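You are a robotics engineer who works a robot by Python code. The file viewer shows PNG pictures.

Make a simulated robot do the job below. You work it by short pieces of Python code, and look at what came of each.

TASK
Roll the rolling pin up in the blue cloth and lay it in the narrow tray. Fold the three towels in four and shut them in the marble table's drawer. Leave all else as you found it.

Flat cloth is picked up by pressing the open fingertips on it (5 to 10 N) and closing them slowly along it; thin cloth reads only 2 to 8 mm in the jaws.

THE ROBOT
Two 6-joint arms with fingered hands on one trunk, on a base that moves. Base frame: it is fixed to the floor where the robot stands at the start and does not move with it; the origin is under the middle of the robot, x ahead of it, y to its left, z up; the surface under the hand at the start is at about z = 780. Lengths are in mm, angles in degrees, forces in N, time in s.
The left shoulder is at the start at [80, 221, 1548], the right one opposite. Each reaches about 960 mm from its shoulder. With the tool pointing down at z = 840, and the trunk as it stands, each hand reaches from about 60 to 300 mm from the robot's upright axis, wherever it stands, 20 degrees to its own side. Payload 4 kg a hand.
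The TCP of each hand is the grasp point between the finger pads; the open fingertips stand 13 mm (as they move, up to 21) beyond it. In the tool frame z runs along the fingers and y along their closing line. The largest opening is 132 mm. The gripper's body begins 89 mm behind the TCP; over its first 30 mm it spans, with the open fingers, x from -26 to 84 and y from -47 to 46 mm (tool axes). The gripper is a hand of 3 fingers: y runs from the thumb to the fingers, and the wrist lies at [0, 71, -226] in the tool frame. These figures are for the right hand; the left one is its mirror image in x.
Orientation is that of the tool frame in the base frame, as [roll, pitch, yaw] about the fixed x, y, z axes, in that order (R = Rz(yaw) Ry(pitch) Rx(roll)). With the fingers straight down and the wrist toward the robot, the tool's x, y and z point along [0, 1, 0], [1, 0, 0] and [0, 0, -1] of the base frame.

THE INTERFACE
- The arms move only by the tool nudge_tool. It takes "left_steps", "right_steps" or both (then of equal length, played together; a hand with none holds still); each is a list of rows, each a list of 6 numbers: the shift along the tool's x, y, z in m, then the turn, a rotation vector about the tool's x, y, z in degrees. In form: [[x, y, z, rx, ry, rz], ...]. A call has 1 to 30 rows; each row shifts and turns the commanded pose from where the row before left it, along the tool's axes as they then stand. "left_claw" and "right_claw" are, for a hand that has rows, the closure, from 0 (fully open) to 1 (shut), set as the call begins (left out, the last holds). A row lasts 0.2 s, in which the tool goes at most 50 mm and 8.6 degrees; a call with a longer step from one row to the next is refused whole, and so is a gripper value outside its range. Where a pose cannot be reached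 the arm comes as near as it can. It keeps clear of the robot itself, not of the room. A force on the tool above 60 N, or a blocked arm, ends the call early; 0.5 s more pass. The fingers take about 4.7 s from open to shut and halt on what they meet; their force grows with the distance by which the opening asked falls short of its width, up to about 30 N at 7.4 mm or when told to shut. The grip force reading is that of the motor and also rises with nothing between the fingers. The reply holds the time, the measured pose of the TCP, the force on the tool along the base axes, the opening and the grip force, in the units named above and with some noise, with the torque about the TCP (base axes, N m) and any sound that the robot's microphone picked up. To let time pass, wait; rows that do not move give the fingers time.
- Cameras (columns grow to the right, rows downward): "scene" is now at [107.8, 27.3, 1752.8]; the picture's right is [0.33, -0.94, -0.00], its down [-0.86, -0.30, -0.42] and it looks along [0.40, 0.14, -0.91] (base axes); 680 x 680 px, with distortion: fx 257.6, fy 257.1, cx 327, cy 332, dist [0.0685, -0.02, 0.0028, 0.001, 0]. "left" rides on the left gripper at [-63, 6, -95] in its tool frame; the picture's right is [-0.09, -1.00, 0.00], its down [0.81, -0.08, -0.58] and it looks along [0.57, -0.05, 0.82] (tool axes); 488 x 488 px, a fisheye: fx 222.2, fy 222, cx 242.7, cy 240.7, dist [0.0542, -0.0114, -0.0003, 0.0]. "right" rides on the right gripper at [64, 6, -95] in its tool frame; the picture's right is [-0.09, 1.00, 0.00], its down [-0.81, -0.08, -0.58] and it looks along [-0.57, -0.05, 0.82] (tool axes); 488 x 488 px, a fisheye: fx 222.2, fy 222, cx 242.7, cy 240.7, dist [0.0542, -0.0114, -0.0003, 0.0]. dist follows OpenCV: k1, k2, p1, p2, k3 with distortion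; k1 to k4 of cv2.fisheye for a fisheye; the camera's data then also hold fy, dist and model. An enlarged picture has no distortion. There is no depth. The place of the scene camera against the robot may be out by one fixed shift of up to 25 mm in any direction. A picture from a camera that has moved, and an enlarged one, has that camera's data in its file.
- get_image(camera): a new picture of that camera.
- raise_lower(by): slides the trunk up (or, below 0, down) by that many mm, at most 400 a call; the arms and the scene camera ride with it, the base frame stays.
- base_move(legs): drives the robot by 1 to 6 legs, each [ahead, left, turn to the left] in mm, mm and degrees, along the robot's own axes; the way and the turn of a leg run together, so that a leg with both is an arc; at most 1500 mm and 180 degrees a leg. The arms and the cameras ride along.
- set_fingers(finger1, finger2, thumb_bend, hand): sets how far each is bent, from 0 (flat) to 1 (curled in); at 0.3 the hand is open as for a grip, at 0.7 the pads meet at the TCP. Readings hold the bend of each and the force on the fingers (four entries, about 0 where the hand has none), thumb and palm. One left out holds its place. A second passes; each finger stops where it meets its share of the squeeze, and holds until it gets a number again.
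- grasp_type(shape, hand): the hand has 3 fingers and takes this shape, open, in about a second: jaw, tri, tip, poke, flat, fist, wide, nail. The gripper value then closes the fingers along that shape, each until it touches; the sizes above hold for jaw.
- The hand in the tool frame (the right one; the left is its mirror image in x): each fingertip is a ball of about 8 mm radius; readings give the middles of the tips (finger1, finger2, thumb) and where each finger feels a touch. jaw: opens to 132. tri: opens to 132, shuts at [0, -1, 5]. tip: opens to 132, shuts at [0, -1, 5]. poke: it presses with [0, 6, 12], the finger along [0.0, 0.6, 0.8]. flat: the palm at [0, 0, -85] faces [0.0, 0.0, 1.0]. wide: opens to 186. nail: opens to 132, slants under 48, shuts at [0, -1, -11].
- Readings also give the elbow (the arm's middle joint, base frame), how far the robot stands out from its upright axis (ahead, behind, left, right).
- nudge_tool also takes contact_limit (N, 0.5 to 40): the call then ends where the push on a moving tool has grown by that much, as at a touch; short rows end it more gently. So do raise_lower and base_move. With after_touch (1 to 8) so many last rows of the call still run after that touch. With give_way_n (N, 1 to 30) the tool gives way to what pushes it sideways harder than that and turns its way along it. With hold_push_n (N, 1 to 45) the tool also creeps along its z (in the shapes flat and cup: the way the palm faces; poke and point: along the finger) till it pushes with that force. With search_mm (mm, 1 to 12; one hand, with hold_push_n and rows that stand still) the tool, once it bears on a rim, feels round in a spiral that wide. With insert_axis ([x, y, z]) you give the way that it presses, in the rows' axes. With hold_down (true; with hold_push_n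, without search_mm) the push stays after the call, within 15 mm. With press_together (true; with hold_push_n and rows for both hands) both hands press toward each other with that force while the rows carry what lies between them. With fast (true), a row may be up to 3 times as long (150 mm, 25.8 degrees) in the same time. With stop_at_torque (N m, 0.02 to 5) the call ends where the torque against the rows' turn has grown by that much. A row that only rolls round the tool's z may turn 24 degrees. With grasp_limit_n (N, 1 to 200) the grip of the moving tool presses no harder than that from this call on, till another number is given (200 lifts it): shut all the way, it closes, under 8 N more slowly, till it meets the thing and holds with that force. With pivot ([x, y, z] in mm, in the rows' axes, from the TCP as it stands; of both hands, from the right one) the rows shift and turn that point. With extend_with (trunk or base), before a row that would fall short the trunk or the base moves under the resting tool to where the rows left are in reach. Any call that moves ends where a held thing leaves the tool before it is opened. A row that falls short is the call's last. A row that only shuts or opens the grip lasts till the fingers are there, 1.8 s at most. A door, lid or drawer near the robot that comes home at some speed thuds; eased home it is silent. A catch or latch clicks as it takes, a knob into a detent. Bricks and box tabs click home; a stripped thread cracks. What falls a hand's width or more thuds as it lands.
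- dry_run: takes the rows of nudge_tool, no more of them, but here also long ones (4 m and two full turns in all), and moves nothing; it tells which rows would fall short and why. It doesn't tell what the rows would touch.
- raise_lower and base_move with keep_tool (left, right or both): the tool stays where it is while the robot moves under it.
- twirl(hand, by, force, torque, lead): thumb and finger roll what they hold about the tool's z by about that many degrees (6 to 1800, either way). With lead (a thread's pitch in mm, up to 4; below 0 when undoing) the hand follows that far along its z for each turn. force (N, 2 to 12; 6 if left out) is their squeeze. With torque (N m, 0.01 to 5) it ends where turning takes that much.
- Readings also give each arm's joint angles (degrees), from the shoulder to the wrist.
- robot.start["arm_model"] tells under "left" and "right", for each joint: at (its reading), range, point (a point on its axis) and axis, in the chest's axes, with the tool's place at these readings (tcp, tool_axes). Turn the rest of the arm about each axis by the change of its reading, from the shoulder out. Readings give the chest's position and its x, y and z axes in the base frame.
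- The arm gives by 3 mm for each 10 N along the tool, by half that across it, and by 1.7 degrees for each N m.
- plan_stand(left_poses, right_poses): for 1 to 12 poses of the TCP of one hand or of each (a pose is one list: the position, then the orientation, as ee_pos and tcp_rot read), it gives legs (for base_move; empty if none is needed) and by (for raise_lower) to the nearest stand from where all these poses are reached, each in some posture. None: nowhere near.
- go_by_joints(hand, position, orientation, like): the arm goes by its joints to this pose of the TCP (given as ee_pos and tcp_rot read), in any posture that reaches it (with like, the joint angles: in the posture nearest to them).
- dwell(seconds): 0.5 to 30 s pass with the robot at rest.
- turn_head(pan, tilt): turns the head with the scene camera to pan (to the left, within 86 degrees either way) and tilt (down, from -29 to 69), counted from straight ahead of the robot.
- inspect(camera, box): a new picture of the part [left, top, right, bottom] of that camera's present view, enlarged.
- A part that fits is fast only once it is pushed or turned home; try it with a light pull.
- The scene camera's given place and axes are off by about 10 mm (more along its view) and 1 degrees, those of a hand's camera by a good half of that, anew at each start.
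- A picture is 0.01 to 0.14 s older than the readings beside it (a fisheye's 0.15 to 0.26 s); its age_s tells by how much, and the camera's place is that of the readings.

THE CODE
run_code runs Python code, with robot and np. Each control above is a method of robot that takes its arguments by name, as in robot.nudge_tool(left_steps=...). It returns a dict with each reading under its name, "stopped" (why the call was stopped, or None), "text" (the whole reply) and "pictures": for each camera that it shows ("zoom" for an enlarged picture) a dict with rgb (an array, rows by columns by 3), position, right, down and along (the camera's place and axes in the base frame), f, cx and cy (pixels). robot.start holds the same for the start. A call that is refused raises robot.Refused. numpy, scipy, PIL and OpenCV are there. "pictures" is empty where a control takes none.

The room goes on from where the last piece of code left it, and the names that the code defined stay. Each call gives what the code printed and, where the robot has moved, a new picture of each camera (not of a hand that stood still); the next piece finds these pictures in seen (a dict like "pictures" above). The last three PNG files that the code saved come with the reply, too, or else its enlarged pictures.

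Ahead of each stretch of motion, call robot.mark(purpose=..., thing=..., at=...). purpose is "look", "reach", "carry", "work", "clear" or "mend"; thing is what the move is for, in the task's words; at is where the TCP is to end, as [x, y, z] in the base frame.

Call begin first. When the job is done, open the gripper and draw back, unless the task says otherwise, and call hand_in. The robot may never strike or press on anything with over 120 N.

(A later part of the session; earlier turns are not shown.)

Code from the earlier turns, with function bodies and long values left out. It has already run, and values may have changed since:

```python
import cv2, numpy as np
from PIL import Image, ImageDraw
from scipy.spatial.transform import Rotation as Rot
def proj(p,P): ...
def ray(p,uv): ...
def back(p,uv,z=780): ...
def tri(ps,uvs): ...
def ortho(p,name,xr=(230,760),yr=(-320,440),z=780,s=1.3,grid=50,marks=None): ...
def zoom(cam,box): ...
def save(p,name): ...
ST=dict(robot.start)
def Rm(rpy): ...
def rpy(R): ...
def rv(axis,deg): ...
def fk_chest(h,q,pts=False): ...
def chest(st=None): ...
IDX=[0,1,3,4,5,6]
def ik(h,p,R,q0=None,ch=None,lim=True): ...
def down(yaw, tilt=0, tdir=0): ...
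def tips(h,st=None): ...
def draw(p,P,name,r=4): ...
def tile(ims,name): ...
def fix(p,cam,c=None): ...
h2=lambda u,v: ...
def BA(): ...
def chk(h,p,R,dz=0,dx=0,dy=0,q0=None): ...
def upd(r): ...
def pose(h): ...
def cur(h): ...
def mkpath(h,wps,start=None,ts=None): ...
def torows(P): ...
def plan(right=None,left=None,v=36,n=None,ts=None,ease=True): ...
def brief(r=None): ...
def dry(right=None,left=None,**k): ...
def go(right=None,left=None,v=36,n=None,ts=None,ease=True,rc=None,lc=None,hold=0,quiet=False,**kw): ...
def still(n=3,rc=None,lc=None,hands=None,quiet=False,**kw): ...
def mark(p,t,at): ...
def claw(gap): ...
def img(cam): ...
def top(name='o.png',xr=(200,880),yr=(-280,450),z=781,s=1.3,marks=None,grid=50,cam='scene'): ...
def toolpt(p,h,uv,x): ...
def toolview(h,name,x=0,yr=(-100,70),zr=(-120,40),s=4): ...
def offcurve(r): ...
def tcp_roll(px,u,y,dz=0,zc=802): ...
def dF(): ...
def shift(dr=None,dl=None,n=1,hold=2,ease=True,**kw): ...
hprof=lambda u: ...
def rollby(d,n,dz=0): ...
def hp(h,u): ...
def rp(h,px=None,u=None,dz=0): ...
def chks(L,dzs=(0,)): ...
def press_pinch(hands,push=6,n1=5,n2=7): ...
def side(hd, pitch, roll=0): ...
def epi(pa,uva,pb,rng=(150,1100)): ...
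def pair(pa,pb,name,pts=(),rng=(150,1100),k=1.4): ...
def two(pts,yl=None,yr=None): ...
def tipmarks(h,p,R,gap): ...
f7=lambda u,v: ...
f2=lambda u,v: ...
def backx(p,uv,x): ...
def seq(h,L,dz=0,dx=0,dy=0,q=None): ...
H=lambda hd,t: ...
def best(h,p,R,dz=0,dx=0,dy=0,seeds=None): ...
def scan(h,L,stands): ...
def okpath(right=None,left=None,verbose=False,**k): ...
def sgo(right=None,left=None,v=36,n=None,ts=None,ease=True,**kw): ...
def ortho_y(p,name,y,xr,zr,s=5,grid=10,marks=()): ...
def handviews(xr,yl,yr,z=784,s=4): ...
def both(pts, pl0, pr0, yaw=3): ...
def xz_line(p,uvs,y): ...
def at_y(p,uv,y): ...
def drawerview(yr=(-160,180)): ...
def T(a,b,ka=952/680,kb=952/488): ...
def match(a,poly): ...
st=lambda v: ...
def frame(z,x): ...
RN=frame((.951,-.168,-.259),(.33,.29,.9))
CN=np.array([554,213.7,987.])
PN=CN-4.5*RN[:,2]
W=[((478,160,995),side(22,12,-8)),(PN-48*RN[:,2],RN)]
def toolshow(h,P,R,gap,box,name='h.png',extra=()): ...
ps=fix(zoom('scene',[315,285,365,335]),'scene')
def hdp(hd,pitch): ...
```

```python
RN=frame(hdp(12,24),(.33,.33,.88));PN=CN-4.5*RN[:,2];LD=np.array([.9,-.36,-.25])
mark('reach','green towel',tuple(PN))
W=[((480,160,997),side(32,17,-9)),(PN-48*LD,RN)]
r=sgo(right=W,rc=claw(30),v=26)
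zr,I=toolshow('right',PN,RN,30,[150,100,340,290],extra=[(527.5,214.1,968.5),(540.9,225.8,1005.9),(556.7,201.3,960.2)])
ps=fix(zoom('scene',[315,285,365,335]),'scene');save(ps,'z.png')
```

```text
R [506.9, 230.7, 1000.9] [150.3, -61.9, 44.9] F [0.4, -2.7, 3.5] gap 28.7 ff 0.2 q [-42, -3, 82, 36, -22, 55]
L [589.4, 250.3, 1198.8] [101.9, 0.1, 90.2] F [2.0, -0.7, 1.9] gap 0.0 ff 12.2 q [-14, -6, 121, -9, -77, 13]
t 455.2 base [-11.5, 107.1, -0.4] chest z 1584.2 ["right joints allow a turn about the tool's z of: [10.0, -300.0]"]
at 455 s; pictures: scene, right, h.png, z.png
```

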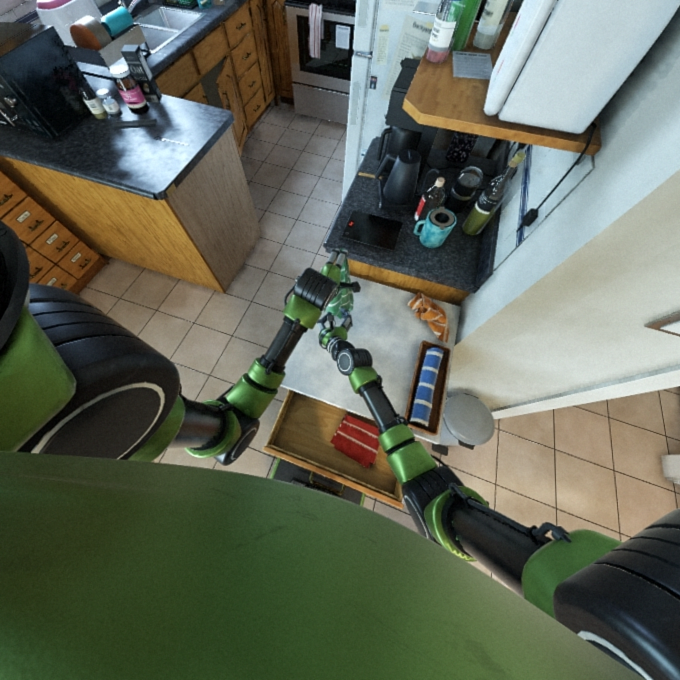

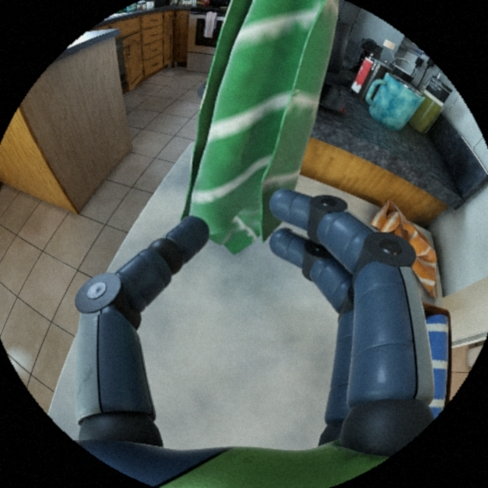

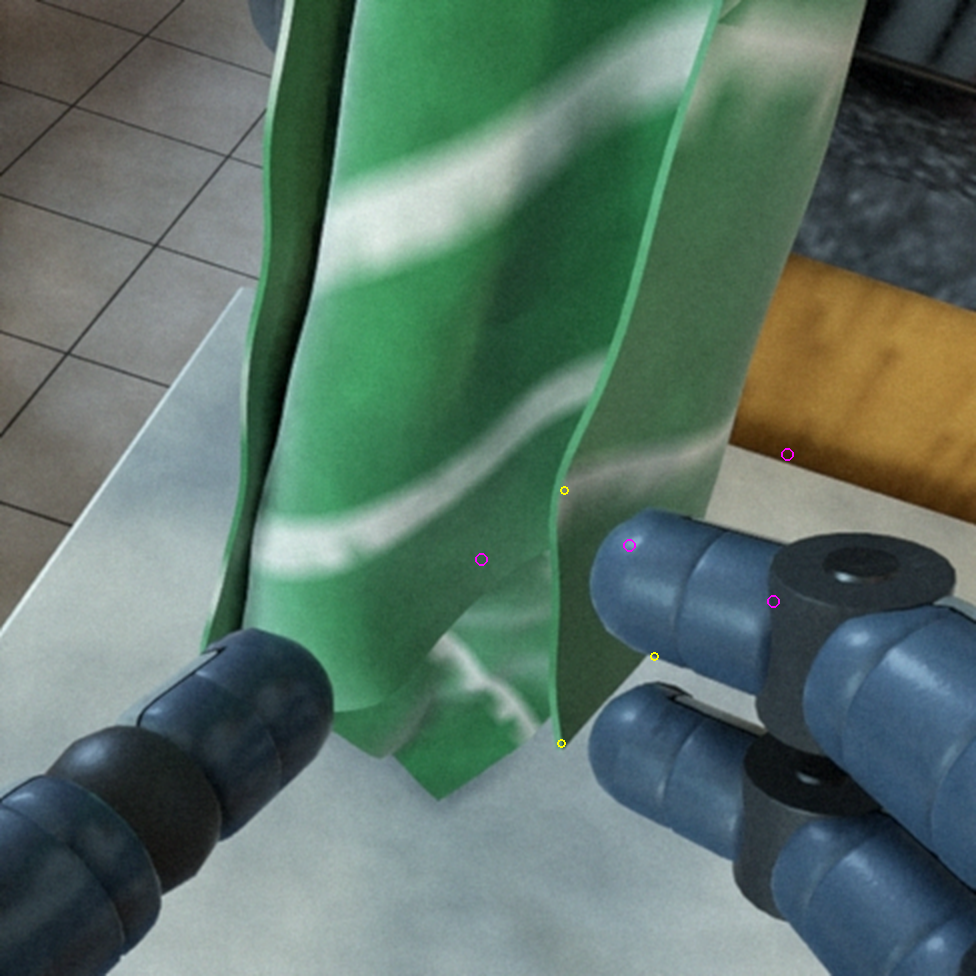

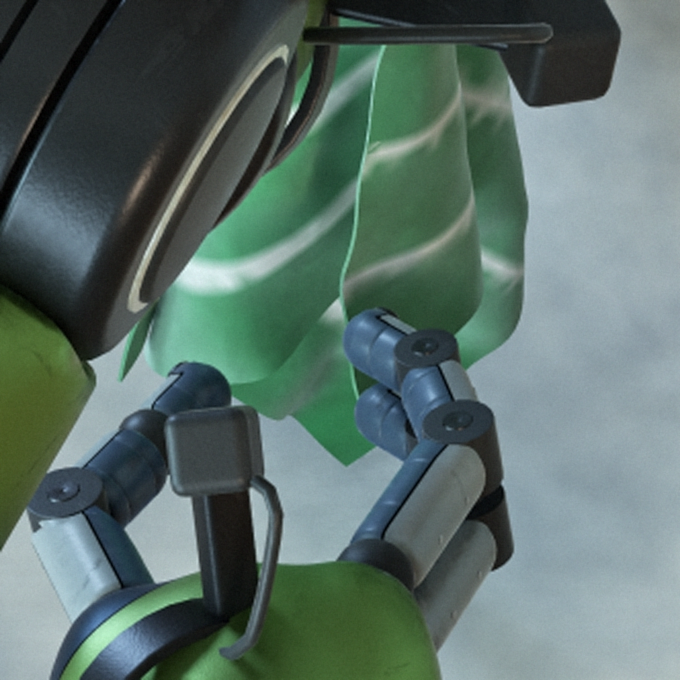

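```python
r=sgo(right=[(PN-36*LD+[0,-6,0],RN),(PN-15*LD+[0,-4,0],RN),(PN+2*LD,RN)],v=11,hold=1)
zr,I1=toolshow('right',PN,RN,30,[150,100,340,290],name=None)
r=still(7,rc=1,grasp_limit_n=12);print(ST['right_fingertips'],ST['left_fingertips'])
I2=Image.fromarray(zoom('right',[150,100,340,290])['rgb']).resize((976,976),Image.LANCZOS)
tile([I1,I2],'h.png')
```

```text
R [551.6, 211.4, 988.3] [150.4, -61.8, 44.8] F [0.1, -2.0, 3.6] gap 28.7 ff 0.0 q [-36, 2, 76, 50, -25, 38]
L [589.6, 250.4, 1198.6] [101.9, 0.1, 90.1] F [1.9, -0.4, 1.8] gap 0.0 ff 12.1 q [-14, -6, 121, -9, -77, 13]
t 457.8 base [-11.5, 107.1, -0.4] chest z 1584.2 ["right joints allow a turn about the tool's z of: [10.0, -280.0]"]
R [551.6, 211.4, 988.5] [150.4, -61.8, 44.8] F [0.4, -1.9, 4.0] gap 0.0 ff 12.1 q [-36, 2, 76, 50, -25, 38]
L [589.5, 250.4, 1198.6] [101.9, 0.1, 90.2] F [1.7, -0.6, 1.3] gap 0.0 ff 11.9 q [-14, -6, 121, -9, -77, 13]
t 461.4 base [-11.5, 107.1, -0.4] chest z 1584.2 ["right joints allow a turn about the tool's z of: [10.0, -280.0]"]
[[12.4, 4.1, 6.1], [-12.9, 4.0, 6.7], [-0.6, -6.1, 5.6]] [[-11.8, 4.2, 6.0], [11.5, 0.3, 4.1], [0.0, -3.9, 4.5]]
at 462 s; pictures: scene, right, h.png
```

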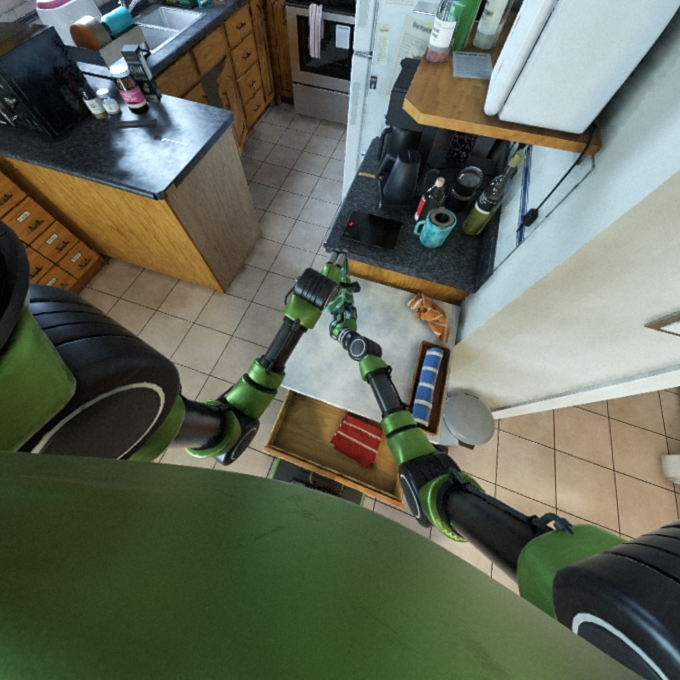

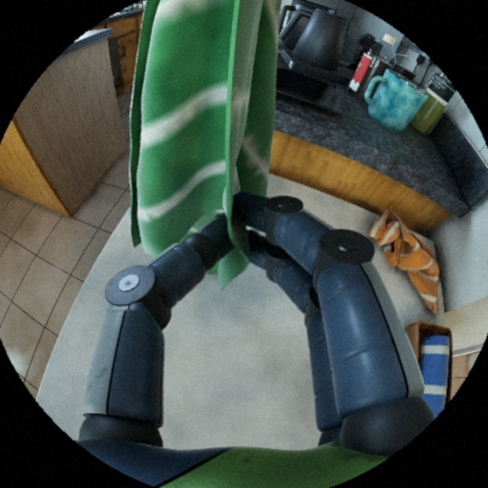

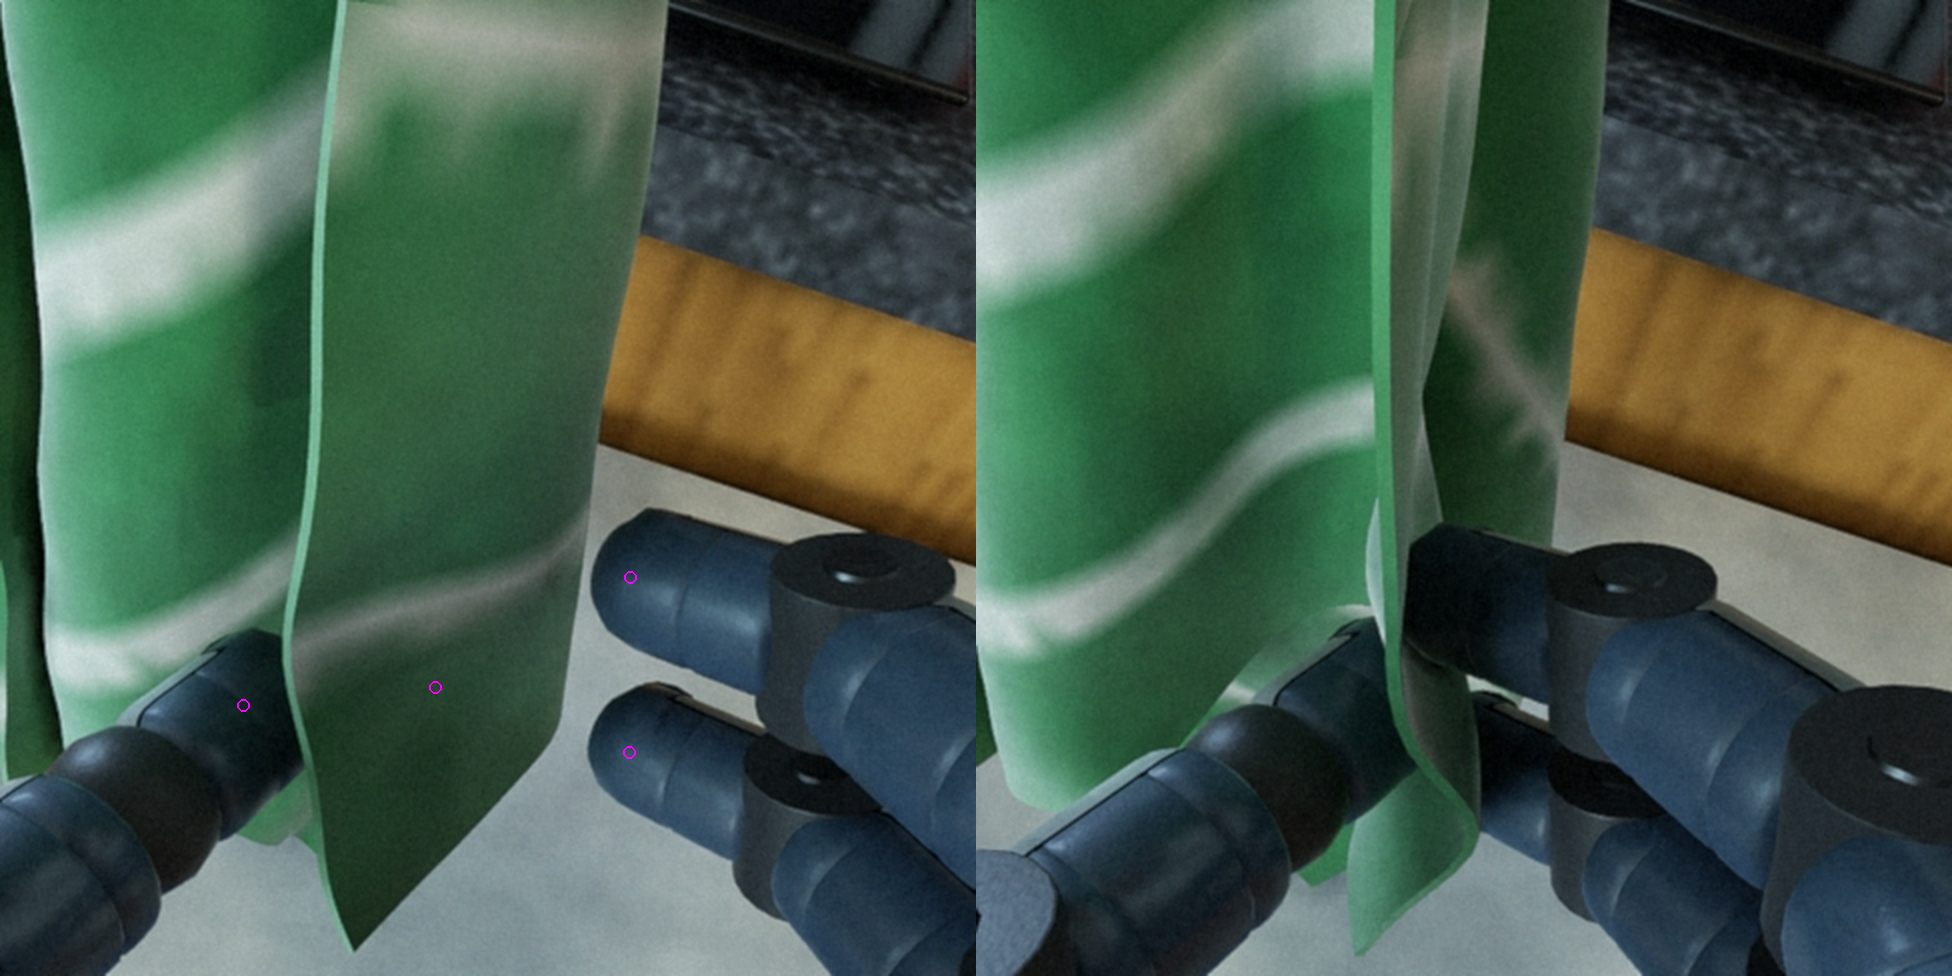

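```python
from scipy.spatial.transform import Slerp
def spread(mid1,dist,RL1,RR1,n=5,bump=(0,0,0)):
    pL,RL=pose('left');pR,RR=pose('right');m0=(pL+pR)/2;d0=(pL-pR);L0=np.linalg.norm(d0);d0/=L0
    ax=np.cross(d0,[0,1,0]);an=np.arctan2(np.linalg.norm(ax),d0[1]);ax/=np.linalg.norm(ax)
    SL=Slerp([0,1],Rot.from_matrix([RL,RL1]));SR=Slerp([0,1],Rot.from_matrix([RR,RR1]));WL=[];WR=[]
    for s in np.linspace(0,1,n+1)[1:]:
        d=Rot.from_rotvec(ax*an*s).apply(d0)*(L0+(dist-L0)*min(1,s*3)-6*np.sin(np.pi*s))/2;m=m0+(np.array(mid1)-m0)*s+np.array(bump)*np.sin(np.pi*s)
        WL.append((m+d,SL(s).as_matrix()));WR.append((m-d,SR(s).as_matrix()))
    return dict(left=WL,right=WR,ts=list(np.linspace(0,1,n+1)[1:]))
YL,YR=388,176
mark('carry','green towel',(430,YL,1135))
S=spread((430,(YL+YR)/2,1135),YL-YR,down(0,66,0),down(0,66,0),bump=(10,0,12))
r=sgo(**S,v=17)
print(ST['right_fingertips'],ST['left_fingertips'])
ps=fix(zoom('scene',[230,230,400,400]),'scene');save(ps,'z.png')
```

```text
R [429.0, 177.1, 1134.9] [113.7, 0.0, 89.6] F [0.8, -2.9, 3.1] gap 0.0 ff 11.7 q [-58, -4, 114, -22, -95, 53]
L [430.4, 387.5, 1134.6] [113.9, 0.2, 89.8] F [1.8, 0.1, 2.2] gap 0.0 ff 11.9 q [18, -28, 134, 8, -80, -18]
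t 469.1 base [-11.5, 107.1, -0.4] chest z 1584.2 ["left joints allow a turn about the tool's z of: [140.0, 0.0]", "right joints allow a turn about the tool's z of: [100.0, -240.0]"]
[[11.6, 3.5, 6.4], [-12.9, 4.0, 6.7], [-0.6, -6.1, 5.6]] [[-11.8, 4.2, 6.0], [11.5, 0.3, 4.1], [0.0, -3.9, 4.5]]
at 470 s; pictures: scene, right, left, z.png
```

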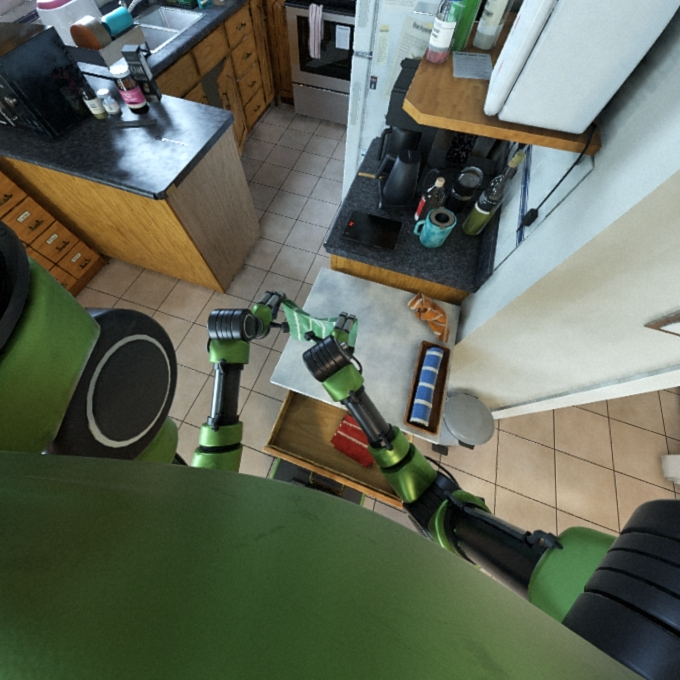

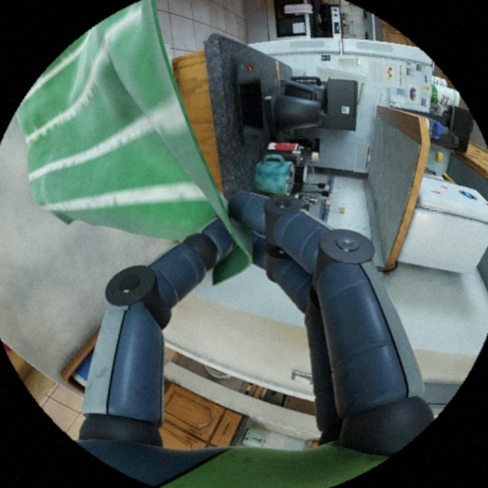

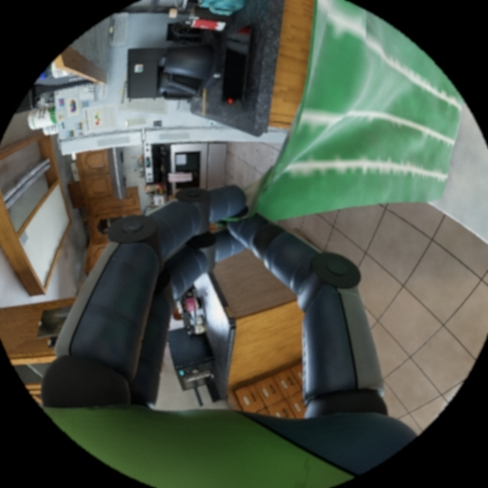

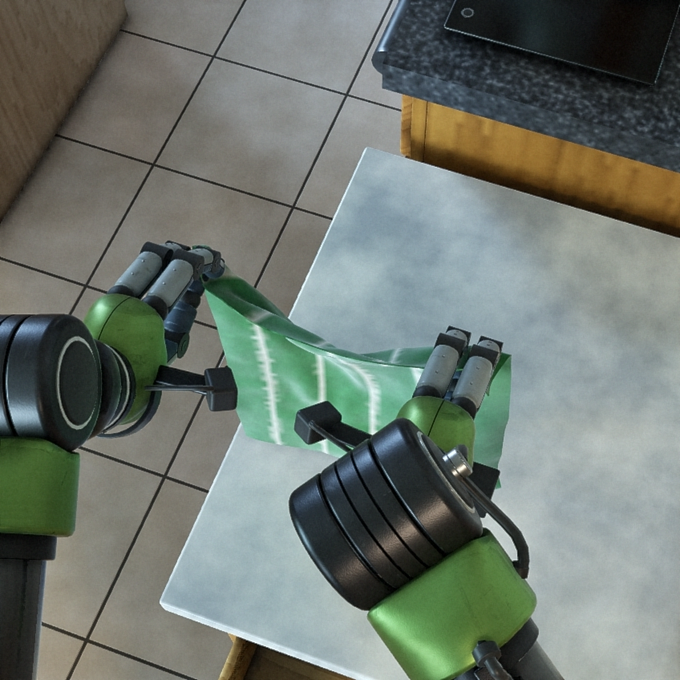

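```python
pl=fix(img('left'),'left');pr=fix(img('right'),'right')
print('LB',tri([ps,pl],[[(246,437)],[(439,200)]]))
zr=fix(zoom('right',[0,90,150,240]),'right');zs=fix(zoom('scene',[280,320,370,410]),'scene');zl=fix(zoom('left',[350,90,488,228]),'left')
tile([Image.fromarray(zl['rgb']).resize((650,650)),Image.fromarray(zs['rgb']).resize((650,650)),Image.fromarray(zr['rgb']).resize((650,650))],'h.png')
for uv in [(460,108),(450,145),(447,177),(439,200)]: print('L',back(pl,[uv],820)[0].round())
for uv in [(17,112),(27,140),(31,178),(42,205),(68,224)]: print('R',back(pr,[uv],820)[0].round())
```

```text
LB (array([444.3, 395.9, 789.3]), [0.0, 0.0])
L [451. 256. 820.]
L [450. 312. 820.]
L [438. 355. 820.]
L [436. 391. 820.]
R [447. 305. 820.]
R [450. 262. 820.]
R [436. 210. 820.]
R [435. 168. 820.]
R [460. 120. 820.]
at 470 s; pictures: h.png
```

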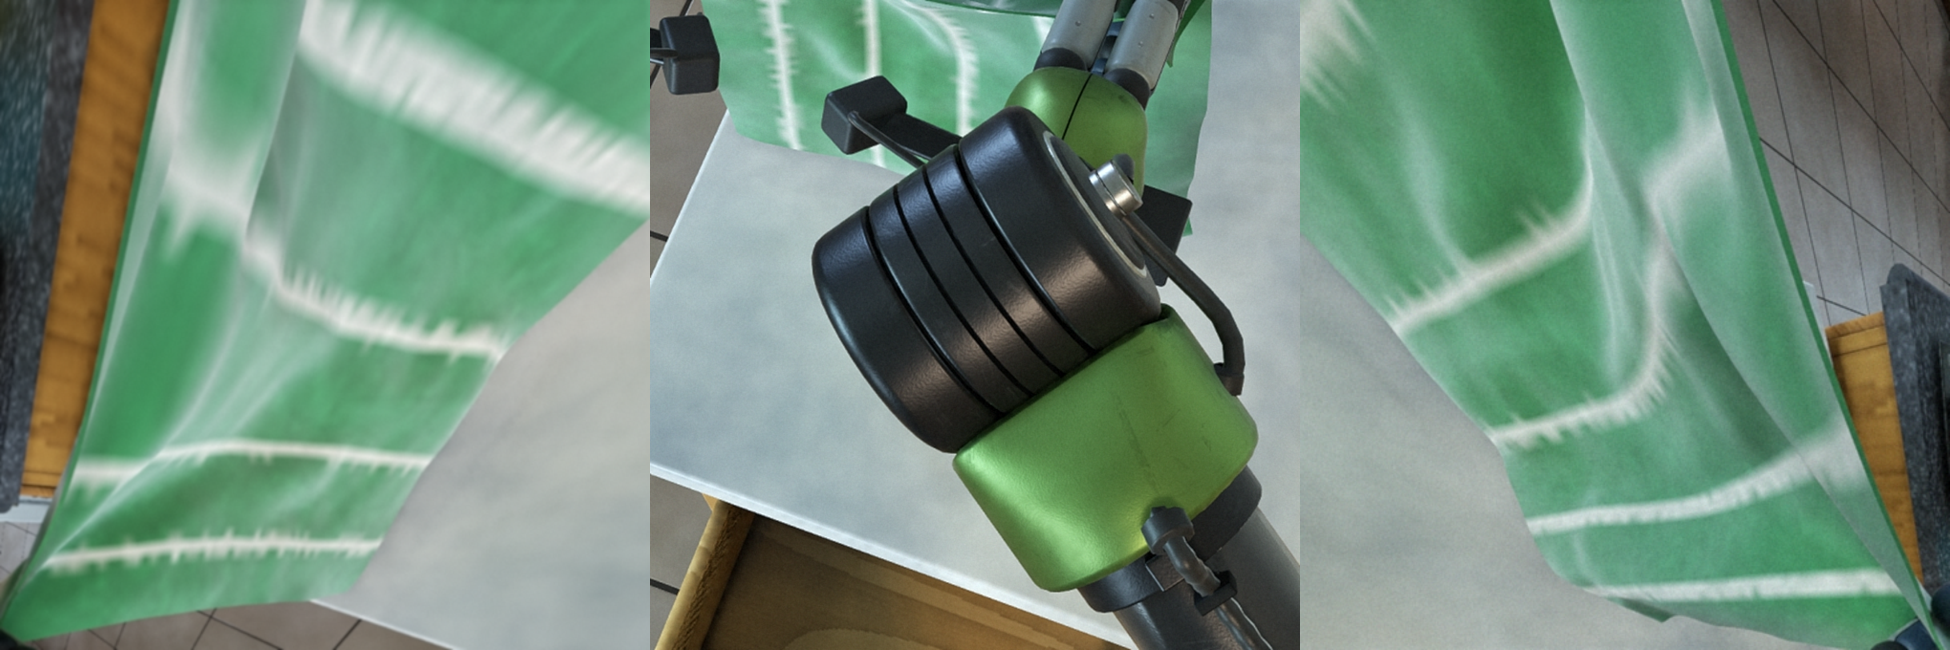

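```python
for x0 in (330,350,370):
    for t in (48,56,64):
        o=[]
        for h,y in(('left',YL),('right',YR)):
            q,e=chk(h,(x0,y,1118),down(0,t,0),q0=ST[h+'_joint angles']);o.append((q[IDX].round().astype(int).tolist(),round(e)))
        print(x0,t,o)
for x,z,t in ((540,950,40),(555,925,38),(470,860,36),(385,800,35),(385,800,45)):
    o=[]
    for h,y in(('left',YL),('right',YR)):
        q,e=chk(h,(x,y,z),down(0,t,0));o.append((q[IDX].round().astype(int).tolist(),round(e)))
    print(x,z,t,o)
```

```text
330 48 [([23, -34, 142, 3, -100, -22], 0), ([-63, -6, 121, -8, -112, 60], 0)]
330 56 [([27, -40, 141, 7, -87, -27], 0), ([-68, -8, 121, -15, -106, 63], 0)]
330 64 [([33, -44, 139, 13, -75, -34], 0), ([-72, -11, 119, -23, -100, 66], 0)]
350 48 [([20, -31, 140, 3, -102, -19], 0), ([-60, -4, 120, -7, -111, 57], 0)]
350 56 [([24, -36, 140, 6, -89, -23], 0), ([-65, -7, 120, -15, -105, 60], 0)]
350 64 [([28, -41, 138, 11, -76, -29], 0), ([-69, -10, 118, -22, -98, 63], 0)]
370 48 [([18, -27, 138, 3, -103, -17], 0), ([-57, -3, 118, -7, -111, 54], 0)]
370 56 [([21, -33, 138, 6, -90, -20], 0), ([-61, -6, 118, -14, -104, 57], 0)]
370 64 [([24, -37, 136, 10, -77, -25], 0), ([-65, -8, 117, -22, -97, 60], 0)]
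540 950 40 [([9, 1, 88, 0, -89, -9], 0), ([-37, 17, 68, 0, -85, 37], 0)]
555 925 38 [([9, 6, 79, 0, -87, -8], 0), ([-36, 21, 57, 1, -81, 35], 0)]
470 860 36 [([10, -4, 79, -1, -79, -10], 0), ([-41, 14, 57, 3, -74, 40], 0)]
385 800 35 [([14, -11, 75, -1, -69, -13], 0), ([-49, 10, 52, 4, -65, 47], 0)]
385 800 45 [([16, -15, 75, 2, -55, -17], 0), ([-54, 7, 52, -5, -56, 56], 0)]
at 470 s; pictures: none, as the robot has not moved
```

```python
mark('work','green towel',(562,YL,945))
r=sgo(**two([(385,1134,58),(352,1124,53)]),v=20,hold=3,quiet=True)
if r:
    r=sgo(**two([(360,1104,52),(392,1089,50),(448,1056,47),(520,995,43),(562,945,40)]),v=17)
    print(ST['right_fingertips'],ST['left_fingertips'])
    p=top(xr=(300,660),yr=(80,460),s=2.4,grid=20,z=782)
    handviews((320,620),(240,460),(100,320),z=782,s=3)
```

```text
7 rows: left hand would fall short: row 2, 3, 4, 5, 6, 7 (row 2: the arm would meet the robot's body; short by 4.0 mm and 1.0 degrees; no clear posture reaches the last pose from here; it does with the base 0.0 mm ahead and 100.0 to the left; it does with the tool turned by [6.0, 11.0, 9.0] degrees about the base axes; with extend_with the robot looks for a place from which the rows are in reach)
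left fingertips at the last pose, as now bent (base frame): [[359.0, 375.0, 1124.0], [356.0, 399.0, 1121.0], [352.0, 387.0, 1118.0]]
right fingertips at the last pose, as now bent (base frame): [[358.0, 187.0, 1122.0], [359.0, 163.0, 1123.0], [352.0, 175.0, 1116.0]]
NOT RUN
at 470 s; pictures: scene
```

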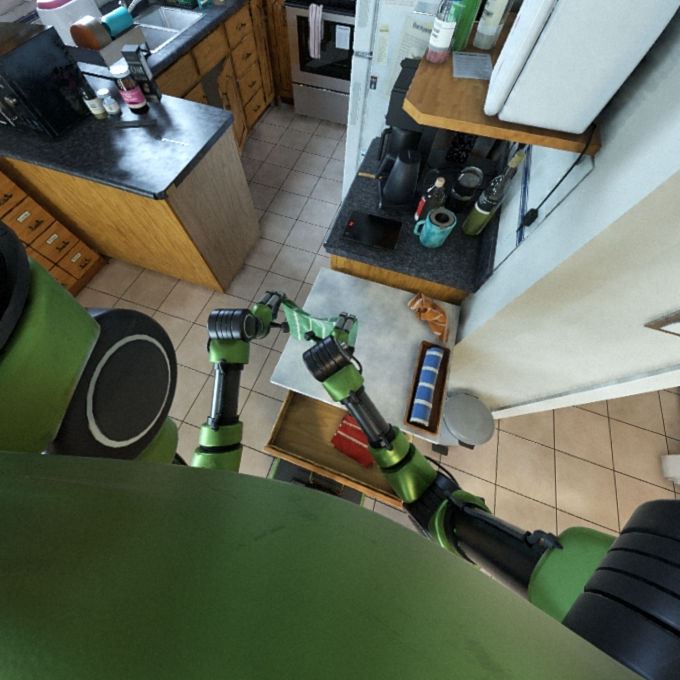

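```python
pts=[(410,1134,56),(380,1122,46),(390,1103,46),(420,1089,46),(472,1056,45),(540,995,43),(580,945,41)]
r=sgo(**two(pts),v=16)
if r:
    print(ST['right_fingertips'],ST['left_fingertips'])
    p=top(xr=(300,660),yr=(80,460),s=2.4,grid=20,z=782)
    handviews((340,640),(240,460),(100,320),z=782,s=3)
```

```text
R [580.4, 176.8, 944.4] [139.0, 0.2, 90.0] F [0.7, -2.2, 2.2] gap 0.0 ff 11.7 q [-35, 22, 60, -1, -81, 35]
L [579.1, 388.8, 944.3] [139.1, -0.3, 90.3] F [1.5, 0.1, 1.3] gap 0.0 ff 12.0 q [8, 6, 81, 0, -86, -8]
t 475.6 base [-11.5, 107.1, -0.4] chest z 1584.2 ["left joints allow a turn about the tool's z of: [150.0, -180.0]", "right joints allow a turn about the tool's z of: [120.0, -220.0]"]
[[11.6, 3.5, 6.4], [-11.1, 3.6, 6.8], [-0.5, -6.1, 4.5]] [[-11.8, 4.2, 6.0], [11.5, 0.3, 4.1], [0.0, -3.9, 4.5]]
at 476 s; pictures: scene, right, left, o.png, h.png
```

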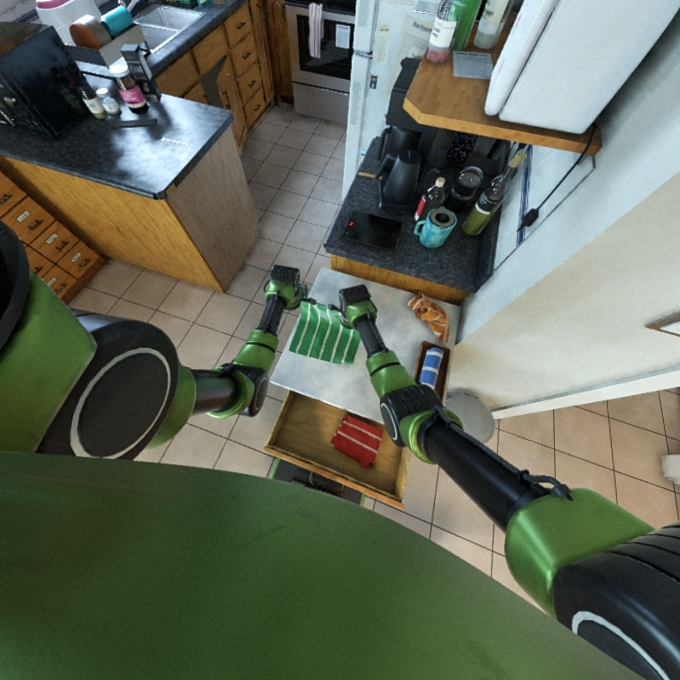

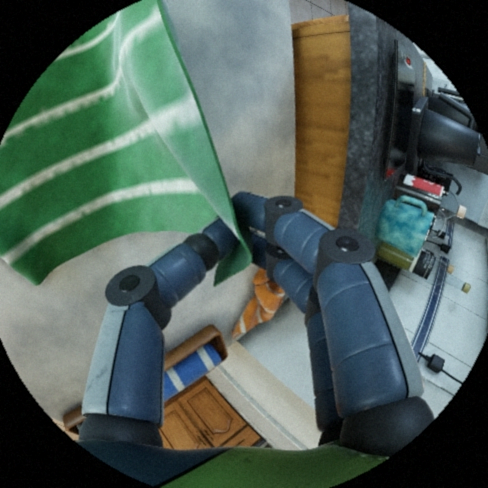

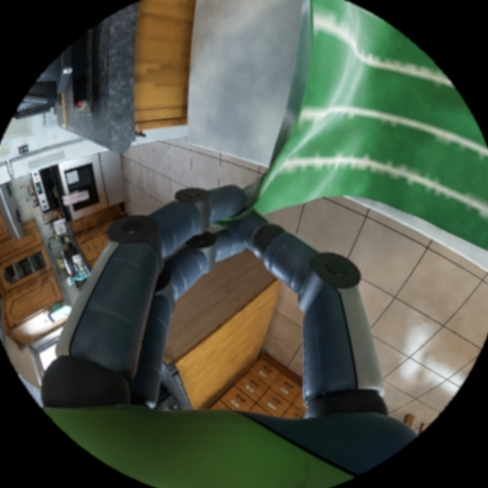

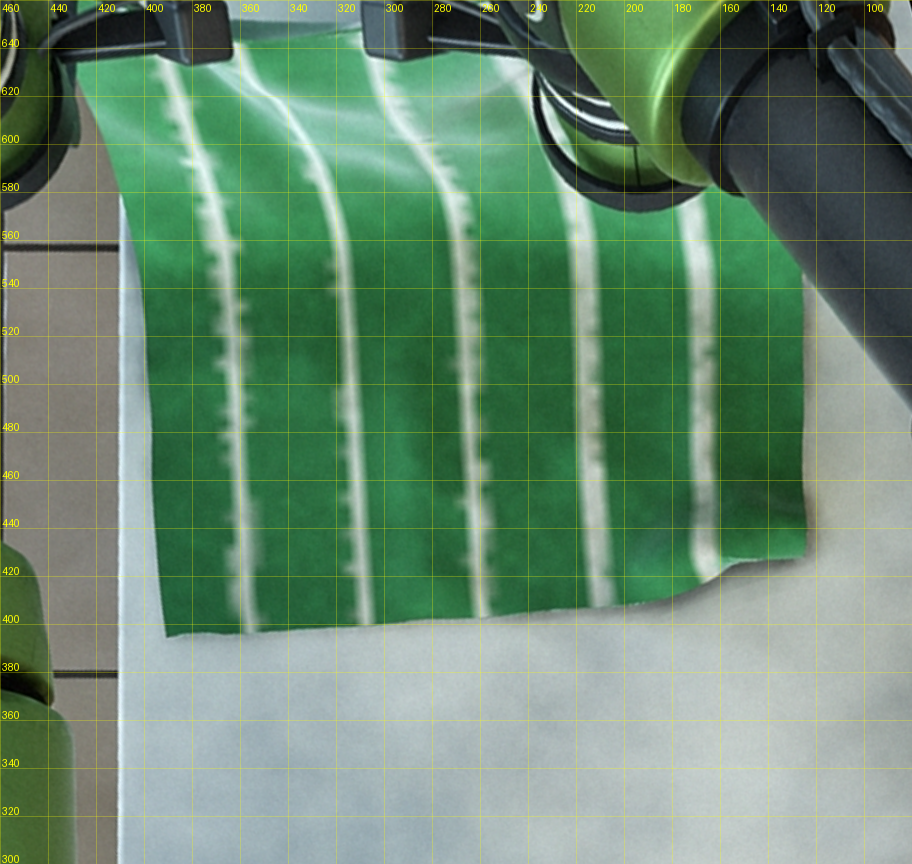

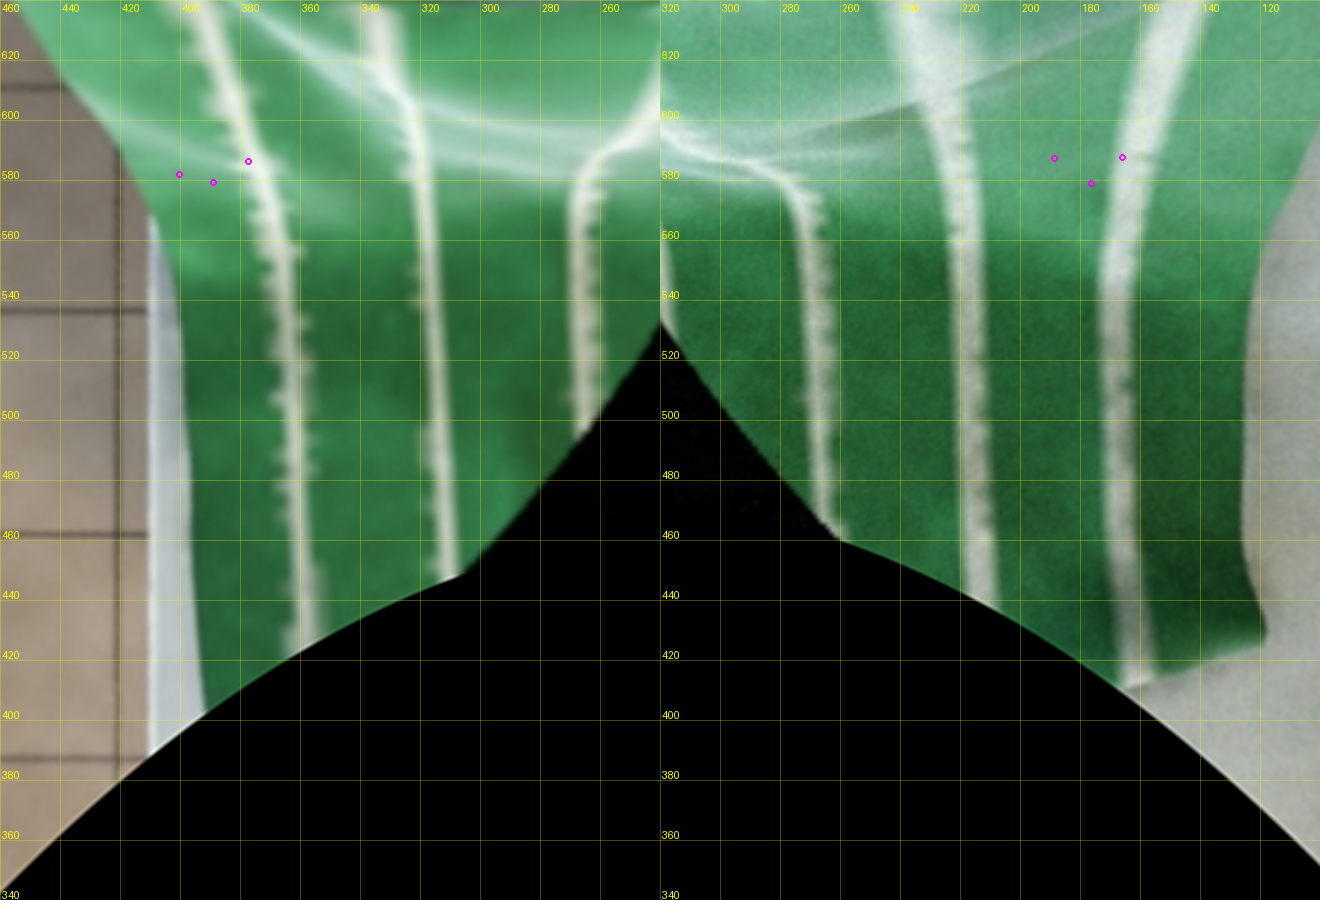

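```python
z1=zoom('scene',[338,350,360,372]);z2=zoom('right',[10,235,90,315])
tile([Image.fromarray(z1['rgb']),Image.fromarray(z2['rgb']).resize((680,680),Image.LANCZOS)],'h.png')
```

```text
at 476 s; pictures: h.png
```

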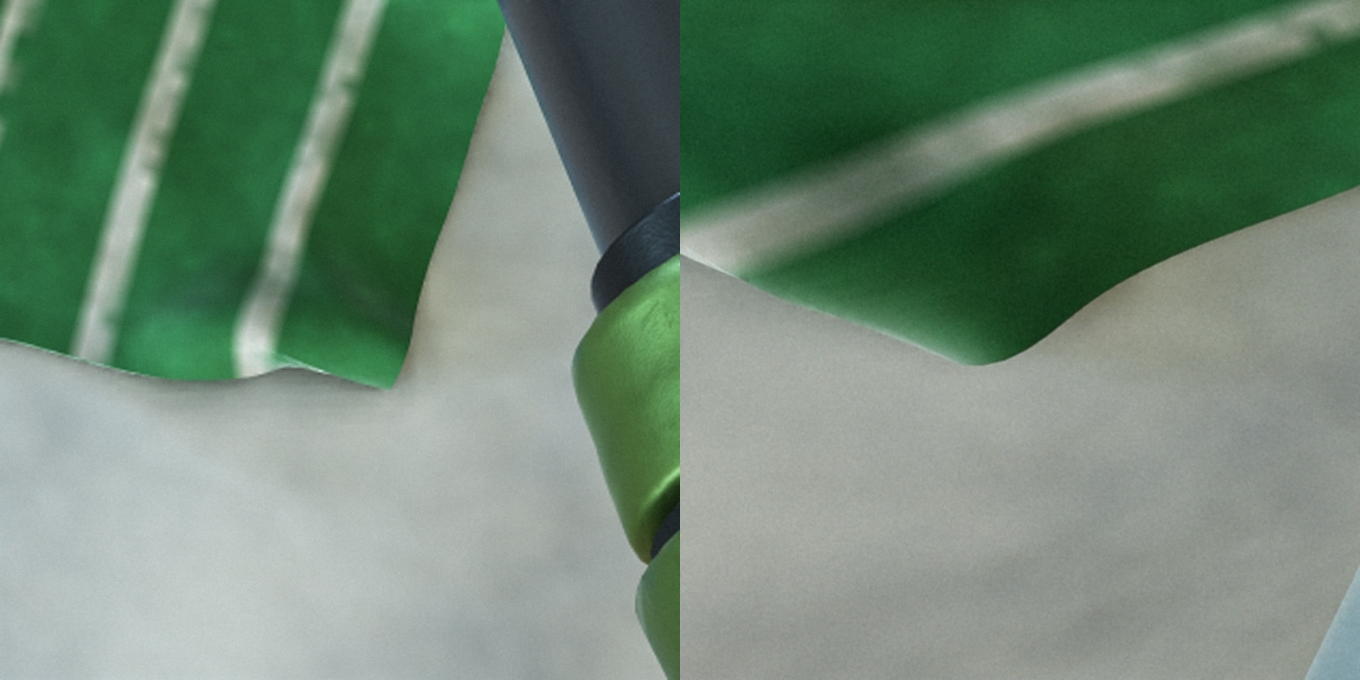

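```python
mark('work','green towel',(409,383,803))
WL=[((584,388,920),down(0,40,0)),((555,387,898),down(1,39,1)),((500,386,862),down(3,38,3)),((445,384,824),down(4,37,4)),((418,383,807),down(4,36,4))]
WR=[((592,171,920),down(0,40,0)),((570,166,898),down(1,39,1)),((520,162,862),down(3,38,3)),((468,159,824),down(4,37,4)),((441,157,807),down(4,36,4))]
r=sgo(left=WL,right=WR,v=15)
if r:
    print(ST['right_fingertips'],ST['left_fingertips'])
    p=top(xr=(340,640),yr=(80,460),s=2.4,grid=20,z=784)
    handviews((360,620),(240,440),(90,290),z=782,s=3.4)
```

```text
R [440.8, 157.8, 806.8] [143.9, -0.2, 94.4] F [0.5, 2.7, 1.7] gap 0.0 ff 12.0 q [-42, 12, 50, 3, -65, 36]
L [418.2, 381.9, 807.7] [143.8, 0.2, 93.9] F [1.6, -4.0, 1.5] gap 0.0 ff 12.1 q [10, -9, 74, 0, -69, -6]
t 479.9 base [-11.5, 107.1, -0.4] chest z 1584.2 ["left joints allow a turn about the tool's z of: [160.0, -180.0]", "right joints allow a turn about the tool's z of: [90.0, -100.0]"]
[[12.1, 4.2, 6.1], [-11.1, 3.6, 6.8], [-0.5, -6.1, 4.5]] [[-11.8, 4.2, 6.0], [11.5, 0.3, 4.1], [0.0, -3.9, 4.5]]
at 480 s; pictures: scene, right, left, o.png, h.png
```

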